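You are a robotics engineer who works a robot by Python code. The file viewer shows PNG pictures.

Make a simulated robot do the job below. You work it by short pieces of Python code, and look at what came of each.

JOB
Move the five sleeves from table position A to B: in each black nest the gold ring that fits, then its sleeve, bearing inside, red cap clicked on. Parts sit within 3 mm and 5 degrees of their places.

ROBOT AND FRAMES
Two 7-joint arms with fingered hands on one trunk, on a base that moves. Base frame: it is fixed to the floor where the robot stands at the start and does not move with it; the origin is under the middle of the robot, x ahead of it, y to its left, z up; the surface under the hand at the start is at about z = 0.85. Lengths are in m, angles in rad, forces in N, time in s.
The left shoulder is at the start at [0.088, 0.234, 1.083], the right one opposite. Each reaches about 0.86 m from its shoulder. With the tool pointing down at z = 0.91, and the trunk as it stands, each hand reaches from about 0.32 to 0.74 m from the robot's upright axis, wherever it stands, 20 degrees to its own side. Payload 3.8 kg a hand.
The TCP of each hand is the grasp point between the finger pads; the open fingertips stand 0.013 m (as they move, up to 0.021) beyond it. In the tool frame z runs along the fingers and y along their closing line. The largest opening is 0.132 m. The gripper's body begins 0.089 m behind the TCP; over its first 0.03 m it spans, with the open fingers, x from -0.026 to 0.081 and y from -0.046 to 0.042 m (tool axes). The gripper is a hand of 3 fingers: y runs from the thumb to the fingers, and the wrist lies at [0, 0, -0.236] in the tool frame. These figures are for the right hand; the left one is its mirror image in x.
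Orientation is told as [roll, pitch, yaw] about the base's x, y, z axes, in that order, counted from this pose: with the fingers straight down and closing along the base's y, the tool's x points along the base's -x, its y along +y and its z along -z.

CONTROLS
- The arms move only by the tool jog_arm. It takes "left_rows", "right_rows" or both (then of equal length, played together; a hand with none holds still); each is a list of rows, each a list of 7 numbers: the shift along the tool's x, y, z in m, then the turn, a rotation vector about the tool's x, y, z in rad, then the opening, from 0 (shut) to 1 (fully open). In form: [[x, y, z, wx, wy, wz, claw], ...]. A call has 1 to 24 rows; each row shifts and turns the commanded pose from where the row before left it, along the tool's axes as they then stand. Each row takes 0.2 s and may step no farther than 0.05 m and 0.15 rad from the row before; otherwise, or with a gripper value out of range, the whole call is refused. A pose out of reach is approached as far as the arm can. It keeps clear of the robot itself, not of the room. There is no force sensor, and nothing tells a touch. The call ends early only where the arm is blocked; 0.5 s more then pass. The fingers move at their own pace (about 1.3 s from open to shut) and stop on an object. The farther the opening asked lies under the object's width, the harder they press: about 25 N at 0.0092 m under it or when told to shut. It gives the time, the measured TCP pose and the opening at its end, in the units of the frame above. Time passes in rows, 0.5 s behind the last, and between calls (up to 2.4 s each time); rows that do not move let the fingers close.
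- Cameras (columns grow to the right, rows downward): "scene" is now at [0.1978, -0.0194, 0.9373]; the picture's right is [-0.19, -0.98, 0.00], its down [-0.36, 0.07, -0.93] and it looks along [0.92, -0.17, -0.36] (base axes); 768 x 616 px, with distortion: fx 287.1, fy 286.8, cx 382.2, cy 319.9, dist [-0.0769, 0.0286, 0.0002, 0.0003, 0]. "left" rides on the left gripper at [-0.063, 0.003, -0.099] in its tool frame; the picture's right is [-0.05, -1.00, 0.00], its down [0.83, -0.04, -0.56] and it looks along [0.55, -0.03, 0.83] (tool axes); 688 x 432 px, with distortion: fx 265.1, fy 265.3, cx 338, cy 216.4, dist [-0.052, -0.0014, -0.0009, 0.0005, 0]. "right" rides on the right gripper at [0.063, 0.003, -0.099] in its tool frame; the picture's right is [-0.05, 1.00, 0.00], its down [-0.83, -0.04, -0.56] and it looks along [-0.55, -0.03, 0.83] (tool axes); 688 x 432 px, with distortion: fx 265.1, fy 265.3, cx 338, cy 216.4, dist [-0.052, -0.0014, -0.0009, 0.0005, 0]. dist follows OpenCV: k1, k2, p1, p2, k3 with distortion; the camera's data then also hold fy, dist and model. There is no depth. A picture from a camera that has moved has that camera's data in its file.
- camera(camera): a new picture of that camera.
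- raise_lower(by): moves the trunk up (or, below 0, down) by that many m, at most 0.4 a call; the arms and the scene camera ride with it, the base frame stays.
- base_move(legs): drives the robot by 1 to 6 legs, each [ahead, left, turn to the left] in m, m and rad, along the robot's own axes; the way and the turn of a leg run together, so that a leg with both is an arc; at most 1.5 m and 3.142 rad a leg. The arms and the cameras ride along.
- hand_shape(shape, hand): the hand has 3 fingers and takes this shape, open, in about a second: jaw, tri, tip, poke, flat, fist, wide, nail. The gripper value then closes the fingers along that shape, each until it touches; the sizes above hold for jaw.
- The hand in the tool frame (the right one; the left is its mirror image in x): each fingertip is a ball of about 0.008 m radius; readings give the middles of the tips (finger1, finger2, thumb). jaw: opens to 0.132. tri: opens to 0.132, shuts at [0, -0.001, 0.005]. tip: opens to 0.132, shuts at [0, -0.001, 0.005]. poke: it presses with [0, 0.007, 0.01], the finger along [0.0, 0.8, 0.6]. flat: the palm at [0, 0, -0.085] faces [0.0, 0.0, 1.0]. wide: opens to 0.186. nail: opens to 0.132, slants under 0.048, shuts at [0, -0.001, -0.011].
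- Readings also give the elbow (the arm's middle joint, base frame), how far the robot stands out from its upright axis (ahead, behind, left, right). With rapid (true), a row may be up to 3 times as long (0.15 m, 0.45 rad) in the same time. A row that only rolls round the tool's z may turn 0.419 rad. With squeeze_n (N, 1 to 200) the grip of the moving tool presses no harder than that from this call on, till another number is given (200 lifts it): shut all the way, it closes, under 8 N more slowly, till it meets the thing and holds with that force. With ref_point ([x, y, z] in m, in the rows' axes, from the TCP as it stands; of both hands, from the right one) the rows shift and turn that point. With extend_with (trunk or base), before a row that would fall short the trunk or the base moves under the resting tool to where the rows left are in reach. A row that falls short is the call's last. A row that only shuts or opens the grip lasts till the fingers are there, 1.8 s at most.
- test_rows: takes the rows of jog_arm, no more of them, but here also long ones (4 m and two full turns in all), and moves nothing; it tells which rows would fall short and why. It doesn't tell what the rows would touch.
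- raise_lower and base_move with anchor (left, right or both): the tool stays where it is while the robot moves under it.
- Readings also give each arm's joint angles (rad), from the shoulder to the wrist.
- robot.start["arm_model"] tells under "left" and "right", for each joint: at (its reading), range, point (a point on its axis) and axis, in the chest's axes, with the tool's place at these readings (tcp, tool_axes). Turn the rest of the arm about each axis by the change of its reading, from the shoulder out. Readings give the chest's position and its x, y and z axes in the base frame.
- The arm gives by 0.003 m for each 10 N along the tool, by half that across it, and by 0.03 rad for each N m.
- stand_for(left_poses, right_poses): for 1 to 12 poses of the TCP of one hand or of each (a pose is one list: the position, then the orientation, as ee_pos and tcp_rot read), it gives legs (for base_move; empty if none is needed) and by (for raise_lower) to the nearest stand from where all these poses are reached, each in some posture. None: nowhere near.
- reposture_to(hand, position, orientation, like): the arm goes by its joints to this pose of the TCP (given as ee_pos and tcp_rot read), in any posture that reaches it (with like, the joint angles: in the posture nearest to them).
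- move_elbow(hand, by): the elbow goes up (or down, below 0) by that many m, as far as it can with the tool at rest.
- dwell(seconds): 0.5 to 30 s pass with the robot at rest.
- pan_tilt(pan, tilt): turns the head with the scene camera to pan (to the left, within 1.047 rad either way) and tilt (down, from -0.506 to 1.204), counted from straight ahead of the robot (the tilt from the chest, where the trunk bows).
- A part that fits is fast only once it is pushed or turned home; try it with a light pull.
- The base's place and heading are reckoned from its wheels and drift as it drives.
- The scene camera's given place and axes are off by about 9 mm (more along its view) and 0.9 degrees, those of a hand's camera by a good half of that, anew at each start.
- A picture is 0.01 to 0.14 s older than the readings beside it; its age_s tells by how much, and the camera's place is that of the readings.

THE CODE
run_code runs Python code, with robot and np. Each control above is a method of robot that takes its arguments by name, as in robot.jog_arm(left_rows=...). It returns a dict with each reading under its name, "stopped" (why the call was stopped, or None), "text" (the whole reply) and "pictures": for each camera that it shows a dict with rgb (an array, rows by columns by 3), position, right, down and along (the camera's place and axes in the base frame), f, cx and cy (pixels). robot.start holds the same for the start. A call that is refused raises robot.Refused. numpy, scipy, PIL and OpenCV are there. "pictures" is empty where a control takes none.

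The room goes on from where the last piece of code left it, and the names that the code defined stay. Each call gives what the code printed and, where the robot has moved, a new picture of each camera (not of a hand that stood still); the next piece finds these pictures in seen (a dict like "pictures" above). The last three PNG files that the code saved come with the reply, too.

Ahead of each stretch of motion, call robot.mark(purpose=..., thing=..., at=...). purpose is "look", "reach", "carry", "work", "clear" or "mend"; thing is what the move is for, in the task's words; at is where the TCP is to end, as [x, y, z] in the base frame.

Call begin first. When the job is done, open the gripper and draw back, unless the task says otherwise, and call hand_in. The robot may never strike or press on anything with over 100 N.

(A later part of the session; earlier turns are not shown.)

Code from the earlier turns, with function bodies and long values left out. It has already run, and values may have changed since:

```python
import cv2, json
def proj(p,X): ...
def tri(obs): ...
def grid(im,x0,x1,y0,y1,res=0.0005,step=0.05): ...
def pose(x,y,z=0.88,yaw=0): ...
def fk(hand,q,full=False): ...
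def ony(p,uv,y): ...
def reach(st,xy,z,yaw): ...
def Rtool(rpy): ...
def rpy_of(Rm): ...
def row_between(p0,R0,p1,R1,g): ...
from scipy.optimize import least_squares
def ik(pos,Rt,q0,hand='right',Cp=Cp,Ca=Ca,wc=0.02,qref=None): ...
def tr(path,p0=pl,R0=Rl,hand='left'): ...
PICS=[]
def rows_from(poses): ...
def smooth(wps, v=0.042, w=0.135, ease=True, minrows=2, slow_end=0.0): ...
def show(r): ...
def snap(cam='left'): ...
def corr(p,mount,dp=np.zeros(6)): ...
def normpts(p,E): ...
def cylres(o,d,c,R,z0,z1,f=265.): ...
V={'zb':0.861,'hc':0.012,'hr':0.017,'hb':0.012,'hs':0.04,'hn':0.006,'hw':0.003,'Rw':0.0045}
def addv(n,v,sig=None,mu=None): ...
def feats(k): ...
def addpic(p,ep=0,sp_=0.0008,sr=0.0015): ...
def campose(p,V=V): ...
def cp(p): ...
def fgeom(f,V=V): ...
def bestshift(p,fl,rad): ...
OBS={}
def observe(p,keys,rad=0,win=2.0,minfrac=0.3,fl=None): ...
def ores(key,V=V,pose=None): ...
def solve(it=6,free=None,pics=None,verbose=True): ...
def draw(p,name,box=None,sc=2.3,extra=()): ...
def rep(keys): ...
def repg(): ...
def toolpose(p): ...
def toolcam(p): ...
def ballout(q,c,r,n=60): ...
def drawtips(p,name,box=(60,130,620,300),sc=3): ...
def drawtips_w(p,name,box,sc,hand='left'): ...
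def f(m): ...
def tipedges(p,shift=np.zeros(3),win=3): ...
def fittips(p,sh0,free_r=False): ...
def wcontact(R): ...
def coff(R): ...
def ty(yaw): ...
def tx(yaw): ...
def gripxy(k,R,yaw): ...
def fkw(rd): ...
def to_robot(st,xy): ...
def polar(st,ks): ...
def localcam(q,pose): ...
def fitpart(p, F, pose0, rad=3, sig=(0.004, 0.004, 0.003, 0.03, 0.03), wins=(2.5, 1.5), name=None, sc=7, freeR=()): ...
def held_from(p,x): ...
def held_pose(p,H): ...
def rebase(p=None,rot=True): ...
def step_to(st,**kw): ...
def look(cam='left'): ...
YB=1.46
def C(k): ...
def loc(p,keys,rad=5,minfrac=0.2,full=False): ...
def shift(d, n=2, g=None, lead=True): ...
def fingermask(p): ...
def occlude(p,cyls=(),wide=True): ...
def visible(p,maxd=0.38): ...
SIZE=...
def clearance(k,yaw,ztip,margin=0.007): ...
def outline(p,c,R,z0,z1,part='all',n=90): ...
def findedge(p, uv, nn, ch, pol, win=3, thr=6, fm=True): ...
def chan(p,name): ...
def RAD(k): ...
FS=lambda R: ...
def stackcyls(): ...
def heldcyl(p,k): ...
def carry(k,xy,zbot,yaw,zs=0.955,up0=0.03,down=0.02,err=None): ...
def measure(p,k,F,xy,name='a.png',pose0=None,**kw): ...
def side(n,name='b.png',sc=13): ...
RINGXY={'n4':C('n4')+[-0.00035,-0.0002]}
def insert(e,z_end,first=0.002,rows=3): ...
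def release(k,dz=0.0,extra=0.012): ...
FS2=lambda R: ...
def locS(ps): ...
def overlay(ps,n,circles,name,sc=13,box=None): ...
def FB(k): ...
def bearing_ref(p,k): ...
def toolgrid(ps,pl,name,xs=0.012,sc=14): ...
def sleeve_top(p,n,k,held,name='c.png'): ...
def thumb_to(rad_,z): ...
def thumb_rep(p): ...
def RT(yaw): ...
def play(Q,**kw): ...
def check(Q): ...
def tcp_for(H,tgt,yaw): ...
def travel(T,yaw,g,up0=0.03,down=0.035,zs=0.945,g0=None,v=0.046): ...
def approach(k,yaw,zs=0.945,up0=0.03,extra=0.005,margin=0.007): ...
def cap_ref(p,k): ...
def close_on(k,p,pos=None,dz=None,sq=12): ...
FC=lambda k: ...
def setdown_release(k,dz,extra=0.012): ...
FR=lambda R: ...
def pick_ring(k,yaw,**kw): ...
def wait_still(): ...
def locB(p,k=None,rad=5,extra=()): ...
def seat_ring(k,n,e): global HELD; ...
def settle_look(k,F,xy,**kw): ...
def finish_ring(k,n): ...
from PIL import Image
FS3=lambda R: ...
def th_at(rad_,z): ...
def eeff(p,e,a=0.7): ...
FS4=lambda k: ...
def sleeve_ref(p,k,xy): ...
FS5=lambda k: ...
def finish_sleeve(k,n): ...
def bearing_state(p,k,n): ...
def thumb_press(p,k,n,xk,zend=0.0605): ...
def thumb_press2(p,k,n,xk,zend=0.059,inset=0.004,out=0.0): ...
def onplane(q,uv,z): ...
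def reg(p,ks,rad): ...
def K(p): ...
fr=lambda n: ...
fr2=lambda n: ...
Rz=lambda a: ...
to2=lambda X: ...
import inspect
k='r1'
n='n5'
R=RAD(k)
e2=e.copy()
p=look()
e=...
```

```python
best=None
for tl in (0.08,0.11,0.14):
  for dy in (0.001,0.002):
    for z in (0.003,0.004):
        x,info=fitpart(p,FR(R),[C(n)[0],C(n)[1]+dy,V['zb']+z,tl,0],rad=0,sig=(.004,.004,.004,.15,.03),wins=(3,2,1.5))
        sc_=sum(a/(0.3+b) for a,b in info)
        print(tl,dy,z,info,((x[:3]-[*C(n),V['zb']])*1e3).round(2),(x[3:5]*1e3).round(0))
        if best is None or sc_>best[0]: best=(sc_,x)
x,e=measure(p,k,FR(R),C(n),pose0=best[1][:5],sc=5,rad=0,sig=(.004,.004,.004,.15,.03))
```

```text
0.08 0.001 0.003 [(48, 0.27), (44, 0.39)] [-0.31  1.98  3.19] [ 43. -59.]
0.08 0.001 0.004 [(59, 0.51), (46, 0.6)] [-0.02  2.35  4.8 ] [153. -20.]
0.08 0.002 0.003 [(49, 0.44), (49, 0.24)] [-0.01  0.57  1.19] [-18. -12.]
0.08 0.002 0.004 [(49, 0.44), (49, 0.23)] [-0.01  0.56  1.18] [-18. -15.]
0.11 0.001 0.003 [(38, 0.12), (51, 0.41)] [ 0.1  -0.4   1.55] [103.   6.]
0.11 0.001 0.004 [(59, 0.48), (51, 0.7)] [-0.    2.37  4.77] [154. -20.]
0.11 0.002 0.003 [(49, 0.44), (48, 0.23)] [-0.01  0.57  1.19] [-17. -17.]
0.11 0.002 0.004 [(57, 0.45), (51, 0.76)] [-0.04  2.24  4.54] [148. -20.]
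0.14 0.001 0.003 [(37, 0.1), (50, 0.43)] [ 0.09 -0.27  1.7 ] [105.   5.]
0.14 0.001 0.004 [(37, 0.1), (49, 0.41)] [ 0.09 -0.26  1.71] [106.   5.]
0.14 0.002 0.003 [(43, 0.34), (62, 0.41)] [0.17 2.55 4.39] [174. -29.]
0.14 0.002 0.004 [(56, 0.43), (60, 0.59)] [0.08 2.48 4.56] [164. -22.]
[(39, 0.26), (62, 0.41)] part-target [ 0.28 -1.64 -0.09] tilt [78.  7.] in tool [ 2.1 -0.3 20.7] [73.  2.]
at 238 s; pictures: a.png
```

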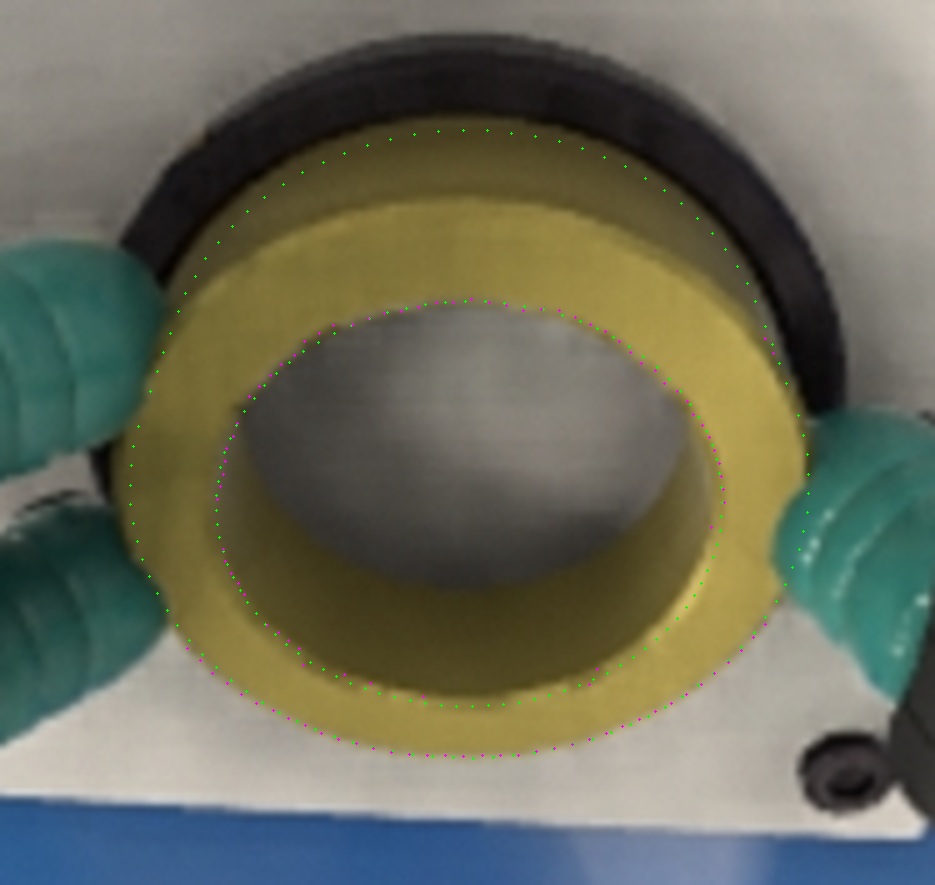

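```python
im=p['rgb'].astype(float);col=im[:,339:343].mean(1);g=np.abs(np.diff(col,axis=0)).sum(1)
from scipy.signal import find_peaks
pk,_=find_peaks(g[110:275],height=12);pk+=110
def sub(i): a,b,c=g[i-1:i+2];return i+0.5+0.5*(a-c)/(a-2*b+c)
print([(round(sub(i),2),int(g[i])) for i in pk])
q=cp(p)
def edges(y,z,tl,Ri=R-0.0068,H=0.015):
    u=np.array([-np.cos(YB),-np.sin(YB),0])*-1 # toward the camera
    ax=np.array([0,0,1.])*np.cos(tl)-u*np.sin(tl);uu=u*np.cos(tl)+np.array([0,0,1.])*np.sin(tl)
    c=np.array([*C(n),V['zb']+z])+u*y
    P=[c+uu*R,c+uu*R+ax*H,c+uu*Ri+ax*H,c-uu*Ri,c-uu*Ri+ax*H,c-uu*R+ax*H]
    return np.array([proj(q,a)[0][1] for a in P])
for a in [(0.002,0.0045,0.15),(0,0.002,0.1)]: print(edges(*a).round(1))
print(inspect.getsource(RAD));print(SIZE, [ (b,RAD(b)) for b in ('n1','n2','n3','n4','n5')])
```

```text
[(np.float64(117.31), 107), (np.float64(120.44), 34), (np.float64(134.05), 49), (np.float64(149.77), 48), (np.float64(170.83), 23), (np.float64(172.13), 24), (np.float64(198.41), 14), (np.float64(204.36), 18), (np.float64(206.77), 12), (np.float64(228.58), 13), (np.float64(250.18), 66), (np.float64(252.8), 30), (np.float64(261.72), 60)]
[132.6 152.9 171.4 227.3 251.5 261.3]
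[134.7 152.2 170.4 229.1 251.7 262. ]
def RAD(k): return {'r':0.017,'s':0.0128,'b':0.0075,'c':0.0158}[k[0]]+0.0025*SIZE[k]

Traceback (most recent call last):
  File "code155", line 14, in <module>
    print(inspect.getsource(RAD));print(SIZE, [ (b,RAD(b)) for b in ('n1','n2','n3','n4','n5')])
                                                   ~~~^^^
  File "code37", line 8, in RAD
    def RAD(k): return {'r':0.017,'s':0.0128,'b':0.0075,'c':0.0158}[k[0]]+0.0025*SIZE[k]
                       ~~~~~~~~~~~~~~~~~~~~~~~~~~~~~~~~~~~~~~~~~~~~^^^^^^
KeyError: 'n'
at 238 s; pictures: none, as the robot has not moved
```

```python
def colpk(pp,u0=339):
    col=pp['rgb'].astype(float)[:,u0:u0+4].mean(1);g=np.abs(np.diff(col,axis=0)).sum(1);pk,_=find_peaks(g[110:275],height=10);pk+=110
    return [(float(round(i+0.5+0.5*(g[i-1]-g[i+1])/(g[i-1]-2*g[i]+g[i+1]),2)),int(g[i])) for i in pk]
for i in (210,211,213): print(i,colpk(PICS[i]))
def edges2(q,c0,yaw,y,z,tl,Ri=R-0.0068,H=0.015):
    u=np.array([np.cos(yaw),np.sin(yaw),0])
    ax=np.array([0,0,1.])*np.cos(tl)-u*np.sin(tl);uu=u*np.cos(tl)+np.array([0,0,1.])*np.sin(tl)
    c=np.array([*c0,V['zb']+z])+u*y
    P=[c+uu*R,c+uu*R+ax*H,c+uu*Ri+ax*H,c-uu*Ri,c-uu*Ri+ax*H,c-uu*R+ax*H]
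    return np.array([proj(q,a)[0][1] for a in P])
print(edges2(cp(PICS[210]),C(k)+[-0.00074,0.00058],0.82,0,0,0).round(1))
print(edges2(cp(PICS[211]),C(n)+[-0.00093,0.00111],YB,0,0.0118,0).round(1))
```

```text
210 [(124.38, 11), (128.21, 10), (132.73, 70), (135.74, 10), (138.49, 11), (143.96, 10), (145.49, 14), (148.42, 34), (166.36, 30), (169.56, 20), (204.32, 14), (220.56, 16), (224.19, 19), (231.39, 27), (251.85, 61), (254.28, 138), (264.57, 29)]
211 [(114.5, 132), (117.58, 36), (129.78, 55), (132.89, 16), (145.53, 25), (148.47, 23), (165.72, 51), (169.31, 12), (215.58, 12), (231.37, 20), (251.63, 42), (254.33, 80), (264.62, 78)]
213 [(117.31, 107), (120.44, 34), (124.48, 10), (134.05, 49), (149.77, 48), (154.61, 11), (170.83, 23), (172.13, 24), (194.47, 10), (198.41, 14), (204.36, 18), (206.77, 12), (219.72, 10), (228.58, 13), (250.18, 66), (252.8, 30), (261.72, 60), (268.52, 11)]
[132.3 144.7 164.  232.2 253.  264.7]
[132.5 145.1 164.3 231.9 252.7 264.3]
at 238 s; pictures: none, as the robot has not moved
```

```python
obs=np.array([133.65,149.4,169.4,229.1,251.3,261.4])
for w in (np.ones(6),np.array([0,1,1,1,1,1.]),np.array([1,0,1,1,1,1.])):
    s=least_squares(lambda a:(edges(*a)-obs)*w,[0.001,0.003,0.1],x_scale=[.001,.001,.03]);print((s.x*1e3).round(2),(edges(*s.x)-obs).round(2))
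print({a:b for a,b in V.items() if a.startswith('n') or a.startswith('h')})
print([f for f in FEAT if 'n5' in str(f)[:12]] if 'FEAT' in globals() else '')
```

```text
[ 0.17  1.74 83.87] [-0.08  0.76 -0.8  -0.16 -0.08  0.34]
[ 0.48  2.18 89.09] [-0.44  0.69 -0.79 -0.29 -0.01  0.38]
[ 0.24  1.93 94.04] [ 0.15  1.52 -0.1  -0.33 -0.02  0.28]
{'hc': np.float64(0.011084212302167329), 'hr': np.float64(0.015142581357951402), 'hb': np.float64(0.011368866255376983), 'hs': np.float64(0.034900836454619846), 'hn': np.float64(0.0058649046685005255), 'hw': np.float64(0.001930699206613484), 'n1.x': np.float64(0.5925193958444929), 'n1.y': np.float64(-0.3029559664217396), 'n1.R': np.float64(0.02969519006901153), 'n2.x': np.float64(0.5826328774073378), 'n2.y': np.float64(-0.3902130280008924), 'n2.R': np.float64(0.024656577297599666), 'n3.x': np.float64(0.5727419168782505), 'n3.y': np.float64(-0.4776300442560597), 'n3.R': np.float64(0.03464401949953452), 'n4.x': np.float64(0.5628946990330862), 'n4.y': np.float64(-0.5647072579647808), 'n4.R': np.float64(0.027096566852196285), 'n5.x': np.float64(0.5529618913410322), 'n5.y': np.float64(-0.6519884684794444), 'n5.R': np.float64(0.03199607130964756)}
at 238 s; pictures: none, as the robot has not moved
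```

```python
r=play(shift([0.0,-0.0013,-0.0003],1))
p=look();locB(p,k);print(colpk(p));side(n)
```

```text
t 238.0 ee [0.5522, -0.6522, 0.8811] d(mm) [-3.3  1.  -0.9] rot [0.019, -0.001, 1.458] yawcmd 1.460 w 0.0463 tips [[-0.0126, 0.0304, 0.005], [0.0121, 0.0323, 0.0051], [-0.0002, -0.0315, 0.004]] q [2.224, -0.035, -1.269, 0.696, -1.51, 1.621, 1.388]
pic 215 dp [-1.1, 0.5, 1.0, 1.6, 1.0, -1.3] {'n4R': (27, 0.31), 'n5R': (45, 0.44), 'wBfrw': (30, 0.14)}
   tool-cmd [-2.6  1.5  0.1] rpy [ 0.0199 -0.0056  1.4562]
[(117.37, 134), (121.05, 26), (125.48, 11), (134.39, 39), (138.8, 12), (141.36, 13), (146.57, 42), (149.58, 18), (168.56, 27), (179.38, 11), (191.59, 10), (198.46, 10), (201.88, 13), (204.29, 21), (206.5, 15), (210.33, 10), (215.65, 13), (220.57, 11), (254.05, 60), (264.28, 70)]
at 238 s; pictures: scene, b.png
```

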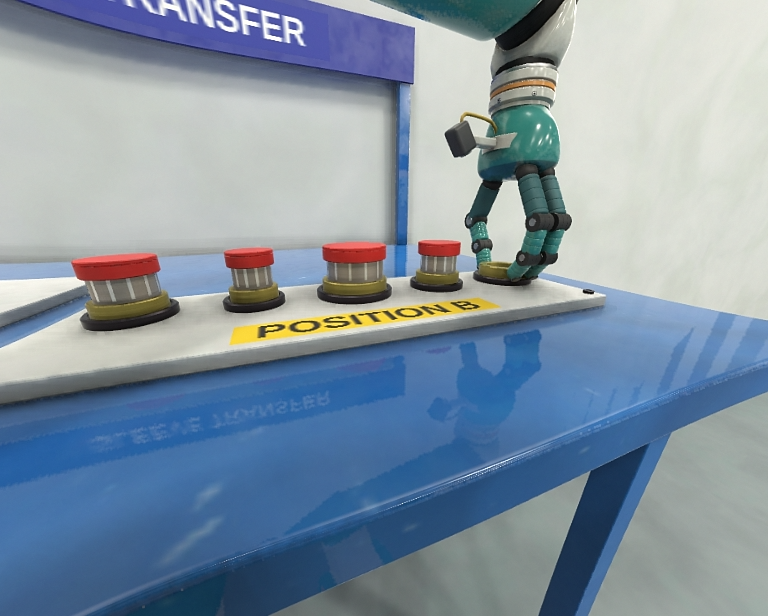

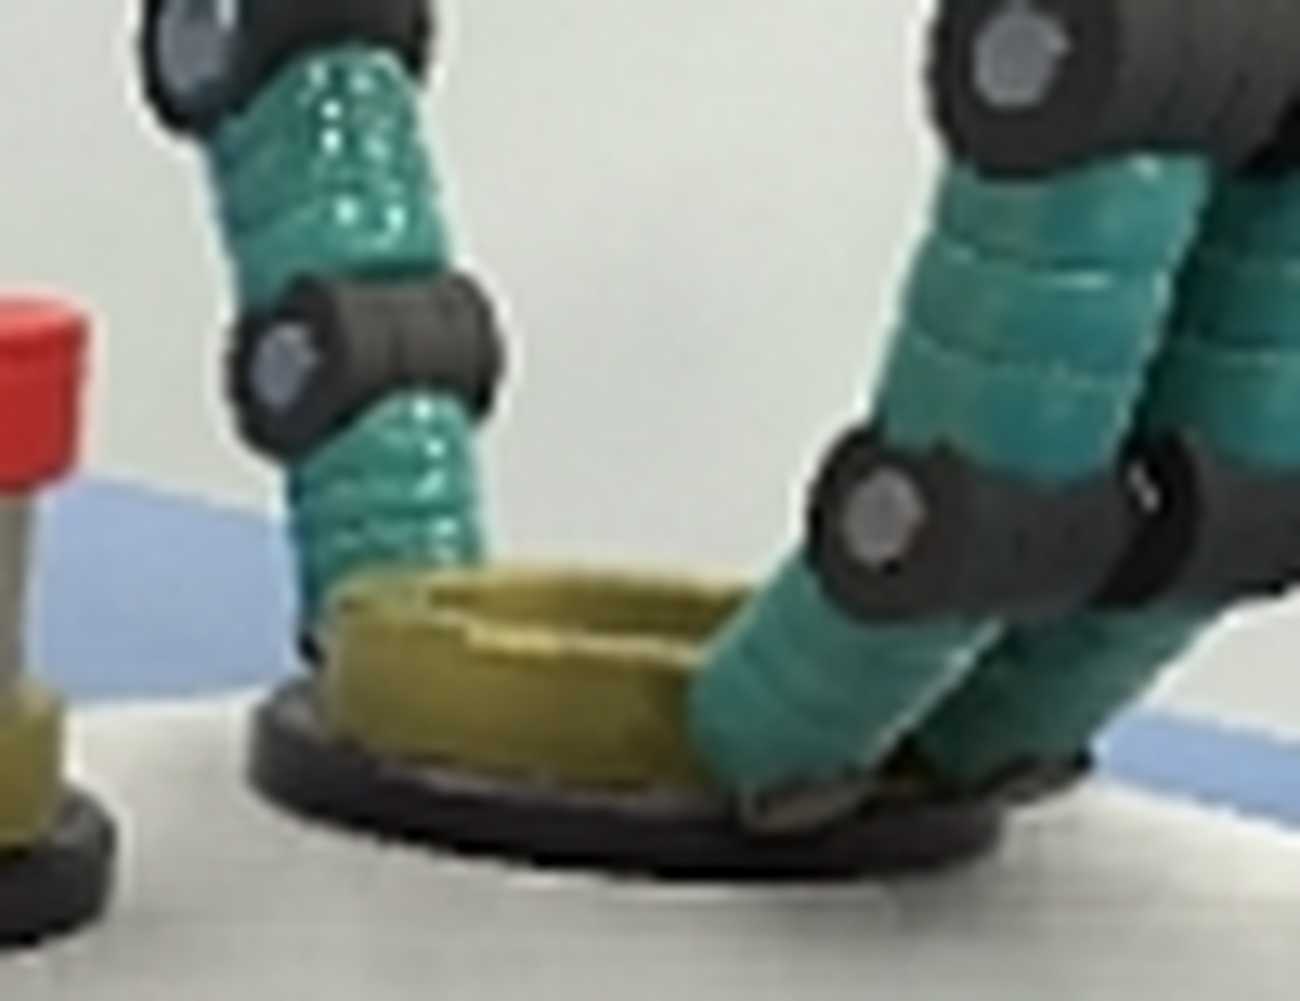

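```python
p,x,e=finish_ring(k,n)
```

```text
t 239.1 ee [0.5531, -0.6526, 0.8814] d(mm) [-2.4  0.6 -0.6] rot [0.017, 0.001, 1.459] yawcmd 1.460 w 0.0666 tips [[-0.0121, 0.0408, 0.0046], [0.0116, 0.0411, 0.0053], [0.0003, -0.0425, 0.0042]] q [2.222, -0.033, -1.271, 0.7, -1.511, 1.618, 1.391]
pic 218 dp [-0.9, 0.6, 0.7, 1.5, 0.8, 0.1] {'n4R': (26, 0.19), 'n5R': (64, 0.45), 'wBfrw': (37, 0.12)}
   tool-cmd [-2.4  0.8 -0.2] rpy [ 0.0161 -0.0021  1.4561]
[(65, 0.24), (49, 0.37)] part-target [-0.35  0.28  1.06] tilt [ 35. -16.] in tool [-0.6  0.2 18.4] [35. 28.]
released; ring offset [-0.48 -0.  ]
at 239 s; pictures: scene, left, a.png, b.png
```

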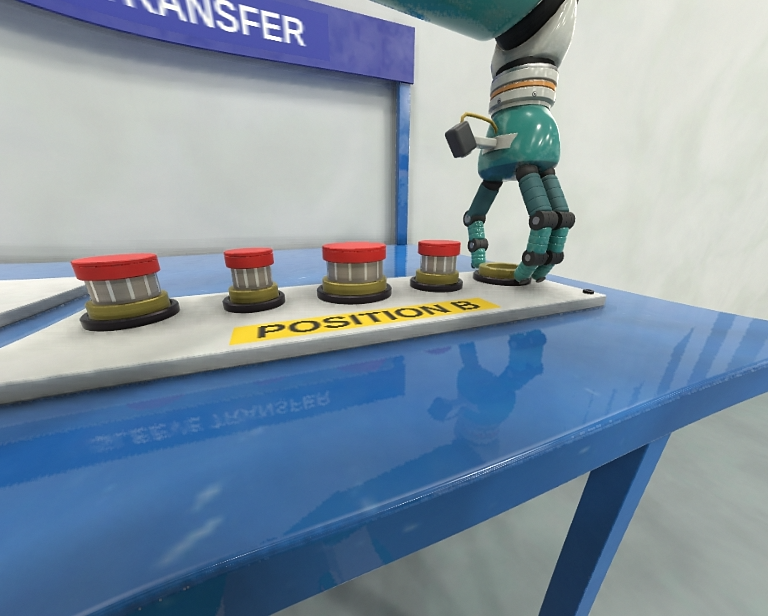

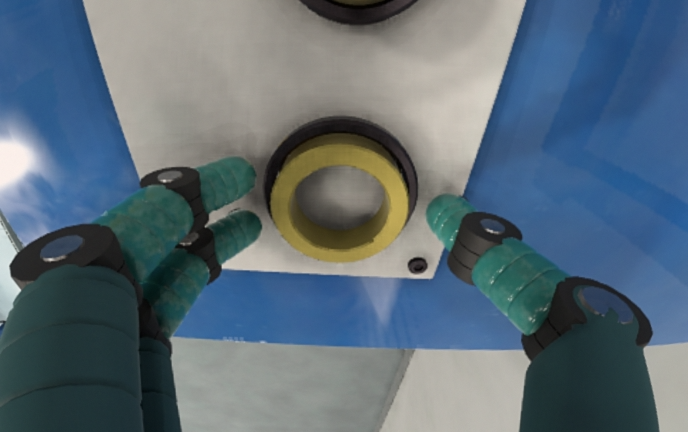

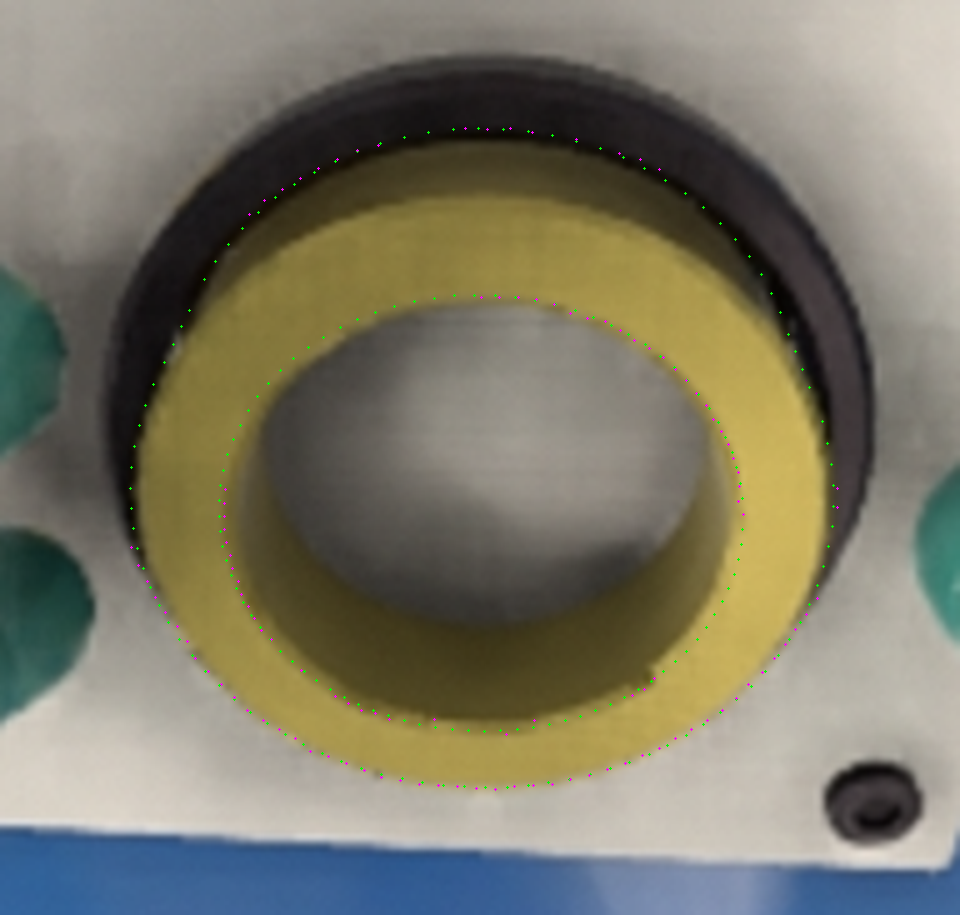

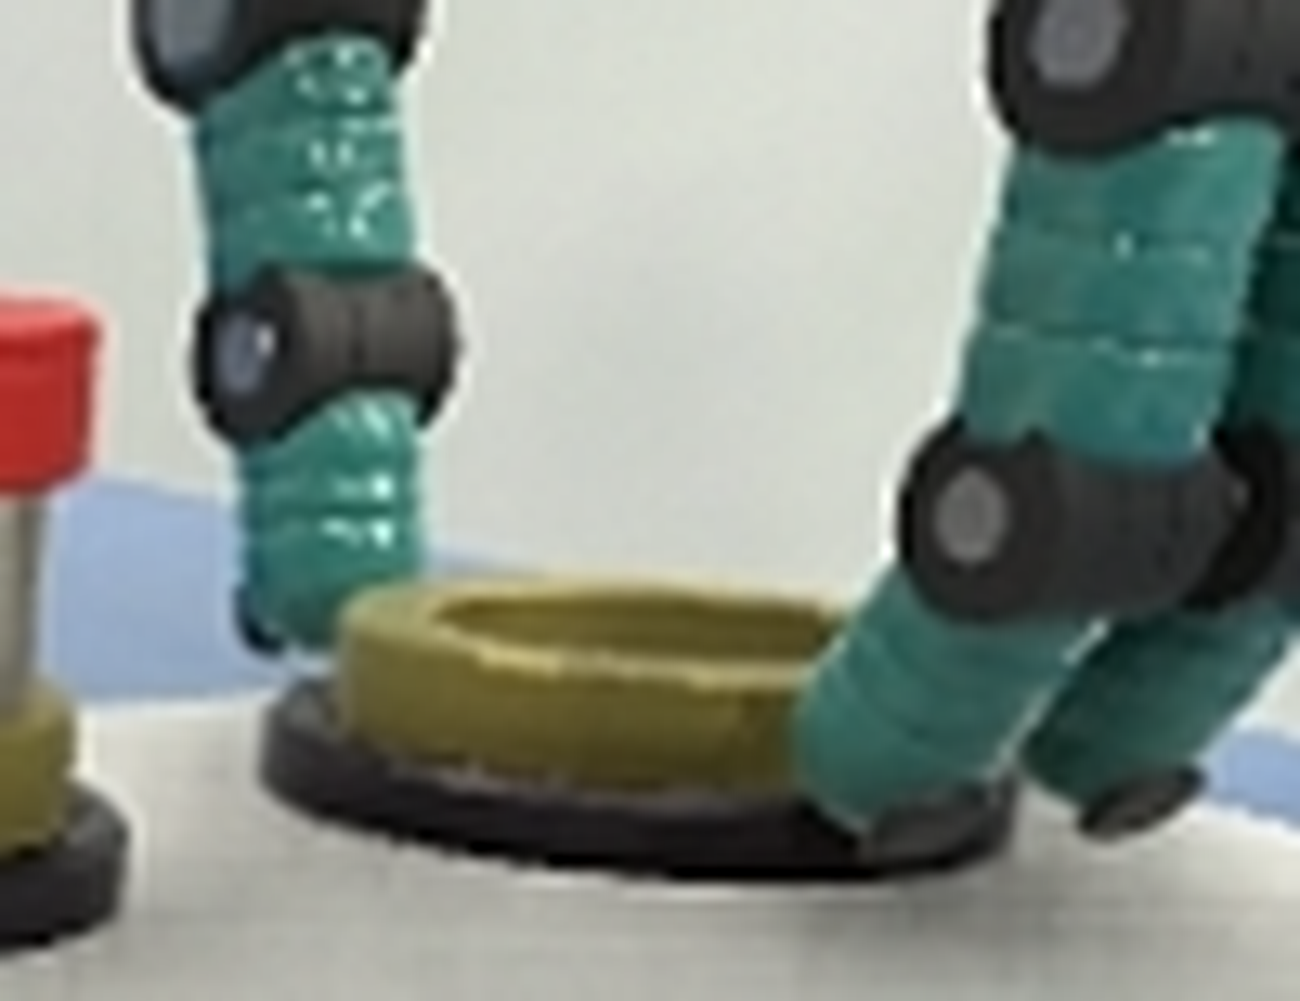

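```python
def showobs(p,box=(240,0,460,290),sc=4.5,name='a.png'):
    lo=np.array(box[:2]);im=np.array(Image.fromarray(p['rgb']).crop(box).resize((int((box[2]-box[0])*sc),int((box[3]-box[1])*sc)),Image.LANCZOS));T=lambda a:tuple(int(round(v)) for v in (a+0.5-lo)*sc-0.5)
    q=cp(p)
    for b in ('n4','n5'):
        for a in outline(q,C(b),V[b+'.R'],V['zb'],V['zb']+V['hn'])[0]: cv2.circle(im,T(a),1,(0,255,0),-1)
    for kk in OBS:
        if kk[0]==p['i']:
            for a in OBS[kk][0]:
                if len(a)==2: cv2.circle(im,T(np.array(a)),1,(255,0,255),-1)
    Image.fromarray(im).save(name)
showobs(p)
kk=[a for a in OBS if a[0]==p['i']];print([np.array(OBS[a][0]).shape for a in kk]);print([ores(a).round(1) for a in kk])
```

```text
[(26, 2), (64, 2), (37, 2)]
[array([ 1. ,  0.7,  1. ,  0.5,  1.1,  0.6,  0.5,  0.1,  0.1,  0.2,  0.4,  0.1,  0.2,  0. ,  0.1,  0.2,  0.1,  0.1,  0.1,  0.2,  0. , -0.6,  0.1,  0.2,  0.3,  0. ]), array([ 0.5,  0.2,  0.1,  0.2,  0.3,  0.6,  0.3,  0.3,  0.7,  0.4,  0.3,  0.4,  0. ,  0. ,  0.3,  0.1,  0.1,  0.2,  0.3,  0.3,  0.7,  0.6,  0.5,  0.3,  0.4,  0.6,  1. ,  0.6,  0.6,  0.4,  0.6,  0.6,
        0.8,  0.7,  0.6,  0.6,  0.6,  0.7,  1. ,  0.6,  0.8,  0.5, -0.1, -0.3,  0. , -0.1,  0.4,  1. ,  0.8,  1.1,  1.2,  1.2,  0.5,  0.6,  0. , -0.5, -0.3, -0.2, -0.1,  0.1,  0.5,  0.1,  0.2,  0.7]), array([-0. , -0.1,  0. , -0.1, -0.1, -0.1, -0.2,  0. , -0.1, -0.1, -0. ,  0.2,  0.3,  0. ,  0.3,  0.3,  0.2,  0.3,  0.1,  0. ,  0.1, -0.1, -0.1,  0.1,  0.3,  0.2,  0.3,  0.6,  0.5,  0.2,  0.1,  0.5,
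        0.3,  0.2,  0.1,  0.1,  0.1])]
at 239 s; pictures: a.png
```

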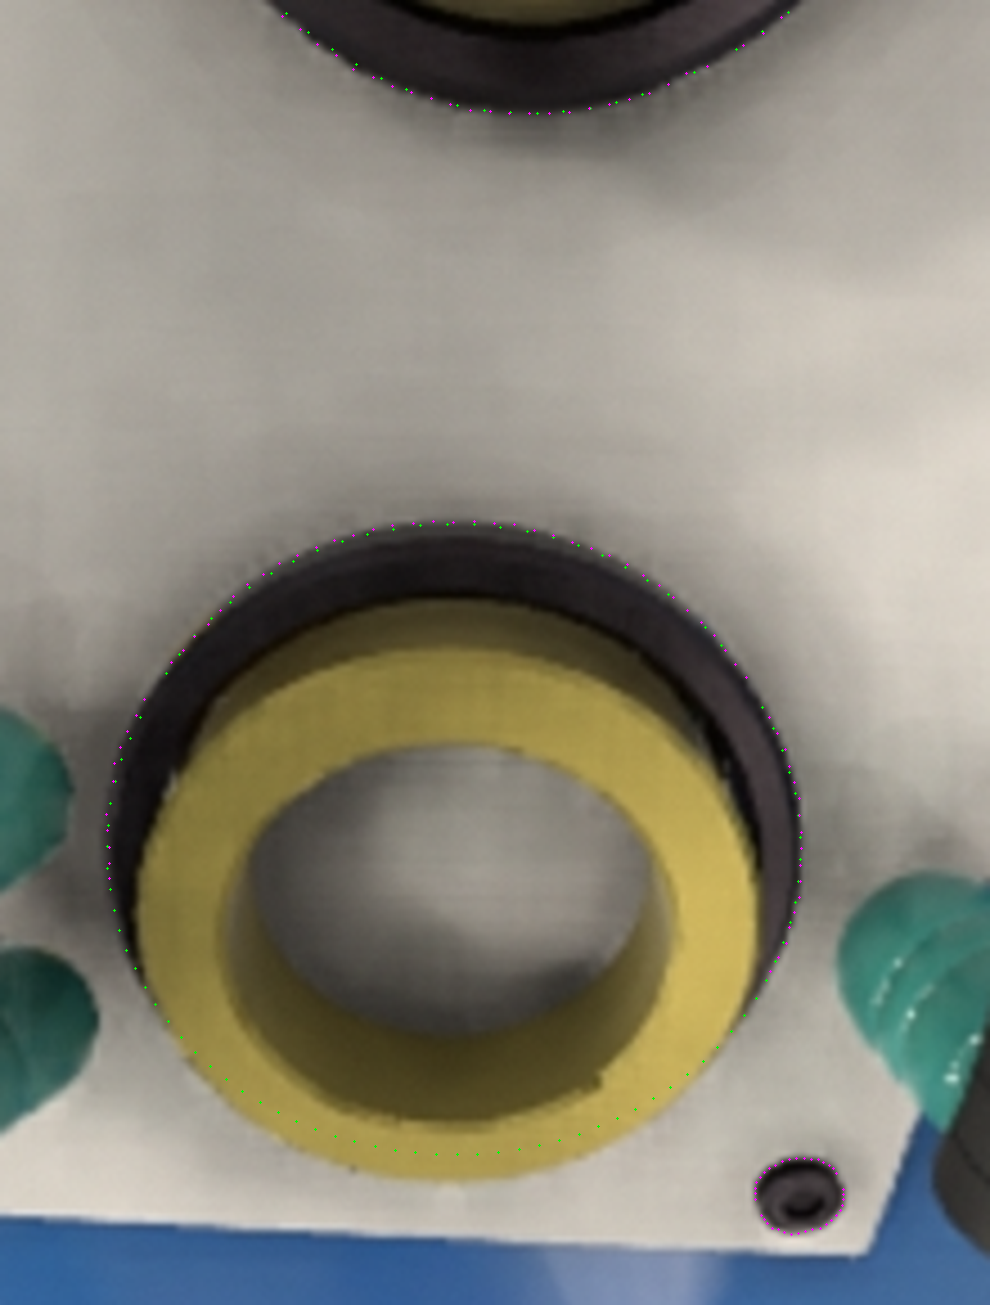

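```python
V['n5.R']=0.03218
locB(p);x,e=measure(p,k,FR(R),C(n),pose0=[*C(n),V['zb'],0,0],sc=5,name=None)
x2,info=fitpart(p,[(R,0.0145,0.0145,'gold',1,'all')],[*C(n),V['zb'],0,0],sig=(.004,.004,.00001,.0001,.0001),rad=0);print(((x2[:2]-C(n))*1e3).round(2),info)
RINGXY[n]=x[:2]+0.008*np.array([x[4],-x[3]])+[0,0.0003];print((RINGXY[n]-C(n))*1e3)
k='s3';R=RAD(k)
p=approach(k,1.46,up0=0.052,extra=0.001,zs=0.955)
x=sleeve_ref(p,k,C(k))
```

```text
pic 218 dp [-0.8, 0.7, 0.6, 0.8, 0.7, -0.7] {'n4R': (26, 0.19), 'n5R': (67, 0.29), 'wBfrw': (37, 0.13)}
   tool-cmd [-2.4  0.9 -0.2] rpy [ 0.0159 -0.0014  1.4553]
[(64, 0.24), (49, 0.38)] part-target [-0.28  0.32  1.  ] tilt [ 34. -16.] in tool [-0.6  0.2 18.5] [35. 28.]
[-0.33 -0.92] [(45, 0.21)]
[-0.4064  0.3403]
clearance (0.1263, 'c3')
23 rows None
t 244.0 ee [0.6006, 0.0503, 0.896] d(mm) [-1.2 -0.1  0.9] rot [0.017, 0.001, 1.459] yawcmd 1.460 w 0.0601 tips [[-0.0113, 0.0386, 0.0051], [0.0125, 0.0383, 0.0063], [0.0, -0.0389, 0.0039]] q [1.585, 2.265, -1.285, 2.178, -1.232, 1.306, 0.485]
pic 220 dp [-0.4, -0.8, -1.8, 0.3, 0.2, -0.3] {'s3R': (83, 0.24), 'wAnrw': (13, 0.15)}
   tool-cmd [-1.5 -1.5  0.2] rpy [ 0.0176 -0.0005  1.4565]
part in tool [-0.7 -1.6 32.9] tool above board 32.9
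sleeve [ 0.15 -0.1  -0.  ] [ 0. -0.] [(35, 0.58), (77, 0.2)]
at 244 s; pictures: scene, left, a.png
```

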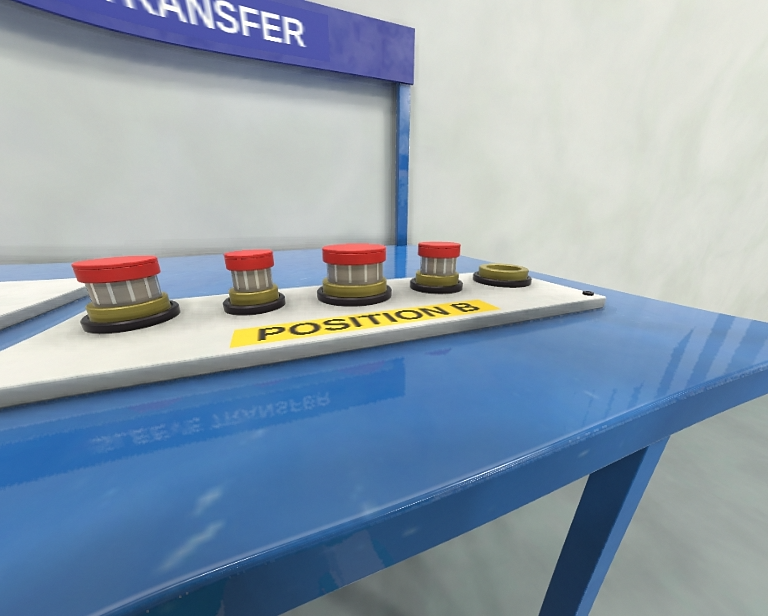

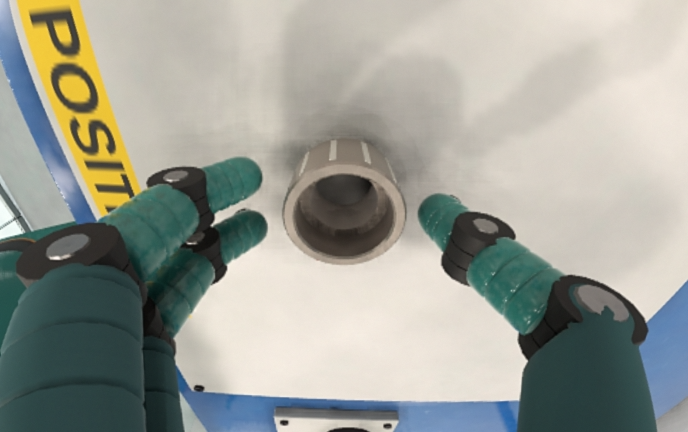

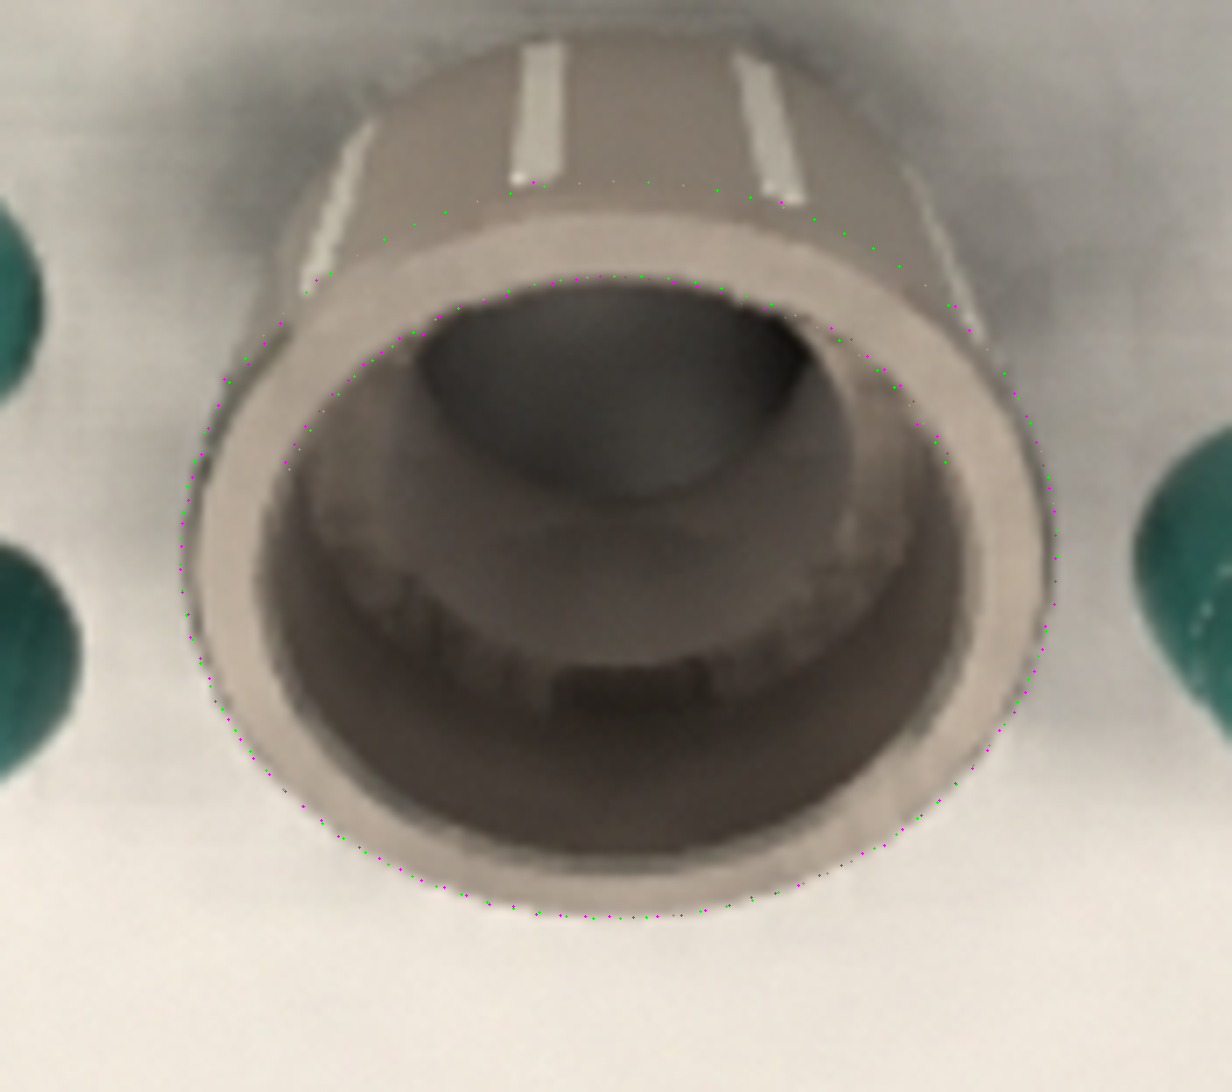

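```python
xy=x[:2].copy()
p=close_on(k,p,pos=xy,dz=-0.0005,sq=12)
x=sleeve_ref(p,k,xy);HELD=held_from(p,x);print(HELD)
R=0.027
print(colpk(PICS[218]),colpk(PICS[210]))
for H in (0.015,0.016): print(edges2(cp(PICS[218]),C(n),YB,0,0,0,H=H).round(1),edges2(cp(PICS[218]),C(n),YB,0.001,0,0,H=H).round(1))
R=RAD(k)
```

```text
correction [ 2.   0.4 -0.5]
t 245.7 ee [0.602, 0.0515, 0.8958] d(mm) [-1.8  0.7  1.2] rot [0.017, 0.001, 1.459] yawcmd 1.460 w 0.0382 tips [[-0.0116, 0.0259, 0.0048], [0.0118, 0.0272, 0.0055], [0.0005, -0.0282, 0.0034]] q [1.583, 2.265, -1.285, 2.173, -1.232, 1.306, 0.48]
expected width 0.0392
pic 221 dp [0.0, 0.0, 0.0, 0.0, 0.0, 0.0] {}
   tool-cmd [-2.6  0.3  0.6] rpy [ 0.0173 -0.0014  1.4574]
tool above board 32.8
sleeve [-0.69  0.9  -0.  ] [0. 0.] [(37, 0.72), (47, 0.16)]
(array([ 0.0009, -0.0003,  0.0328]), array([-0.0014,  0.0173, -0.9999]))
[(115.51, 73), (118.63, 53), (122.7, 10), (130.25, 26), (132.67, 82), (139.14, 12), (143.83, 34), (147.42, 10), (149.4, 10), (164.42, 28), (168.68, 13), (170.05, 10), (179.62, 10), (191.49, 11), (198.5, 15), (201.96, 12), (204.73, 21), (210.18, 13), (215.46, 15), (218.51, 10), (222.81, 12), (224.13, 13), (248.66, 66), (251.42, 52), (262.36, 56)] [(124.38, 11), (128.21, 10), (132.73, 70), (135.74, 10), (138.49, 11), (143.96, 10), (145.49, 14), (148.42, 34), (166.36, 30), (169.56, 20), (204.32, 14), (220.56, 16), (224.19, 19), (231.39, 27), (251.85, 61), (254.28, 138), (264.57, 29)]
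[129.8 142.  161.1 229.4 249.9 261.5] [127.1 139.  158.4 227.7 248.1 259.8]
[129.8 142.9 162.2 229.4 251.4 263.1] [127.1 139.9 159.5 227.7 249.6 261.4]
at 246 s; pictures: scene, left, a.png
```

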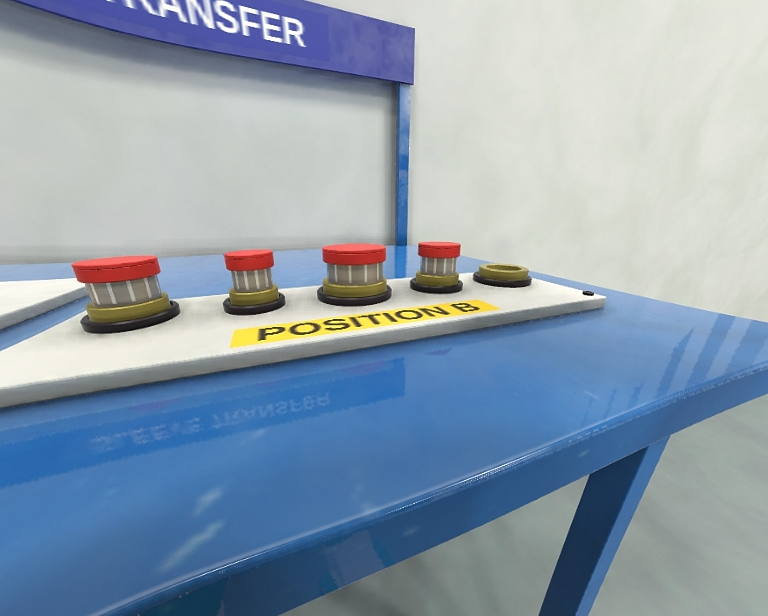

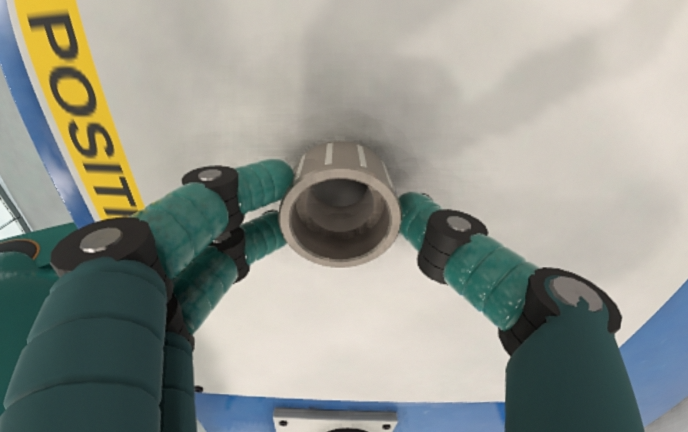

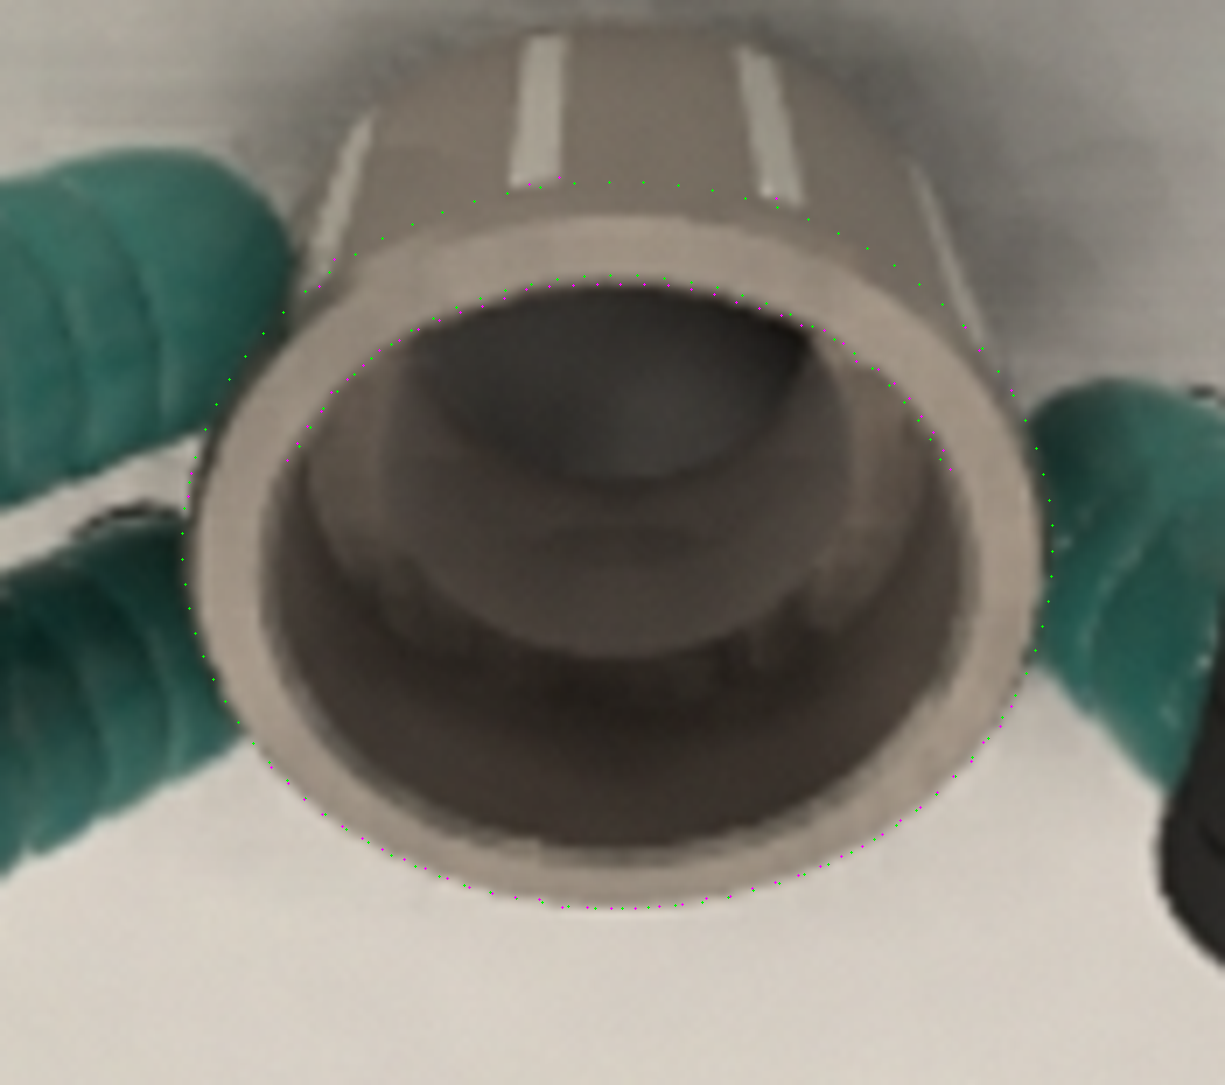

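```python
RINGXY[n]=C(n)+[-0.0004,-0.0002]
x,e=measure(p,k,FS5(k),xy,pose0=x[:5],sig=(.004,.004,.0005,.02,.02),wins=(3,2,1.5),name=None);HELD=held_from(p,x)
p=carry(k,RINGXY[n],0.0215,YB,zs=0.968,up0=0.04,down=0.035,err=np.array([-0.0016,-0.0003,0.0]))
x,e=measure(p,k,FS5(k),RINGXY[n],sig=(.004,.004,.0005,.02,.02),wins=(3,2,1.5));side(n)
```

```text
[(35, 0.38), (44, 0.13), (6, 0.64)] part-target [-0.8   1.15  0.04] tilt [13.  3.] in tool [ 0.7 -0.2 32.8] [11. 13.]
22 rows None
t 250.6 ee [0.5534, -0.6505, 0.9146] d(mm) [-1.3  0.8 -2. ] rot [0.017, 0.001, 1.459] yawcmd 1.460 w 0.0382 tips [[-0.0116, 0.0259, 0.0048], [0.0118, 0.0272, 0.0055], [0.0005, -0.0282, 0.0034]] q [2.285, -0.019, -1.278, 0.684, -1.45, 1.649, 1.381]
pic 222 dp [-0.3, 0.4, 0.2, 0.0, 0.1, -0.9] {'n4R': (35, 0.14), 'n5R': (61, 0.14)}
   tool-cmd [-2.2  0.5 -1.8] rpy [ 0.0148 -0.0012  1.4545]
[(36, 0.33), (10, 0.27), (30, 0.1)] part-target [-0.39  0.66 20.24] tilt [11. 13.] in tool [ 0.8 -0.2 32.2] [8. 1.]
at 251 s; pictures: scene, left, a.png, b.png
```

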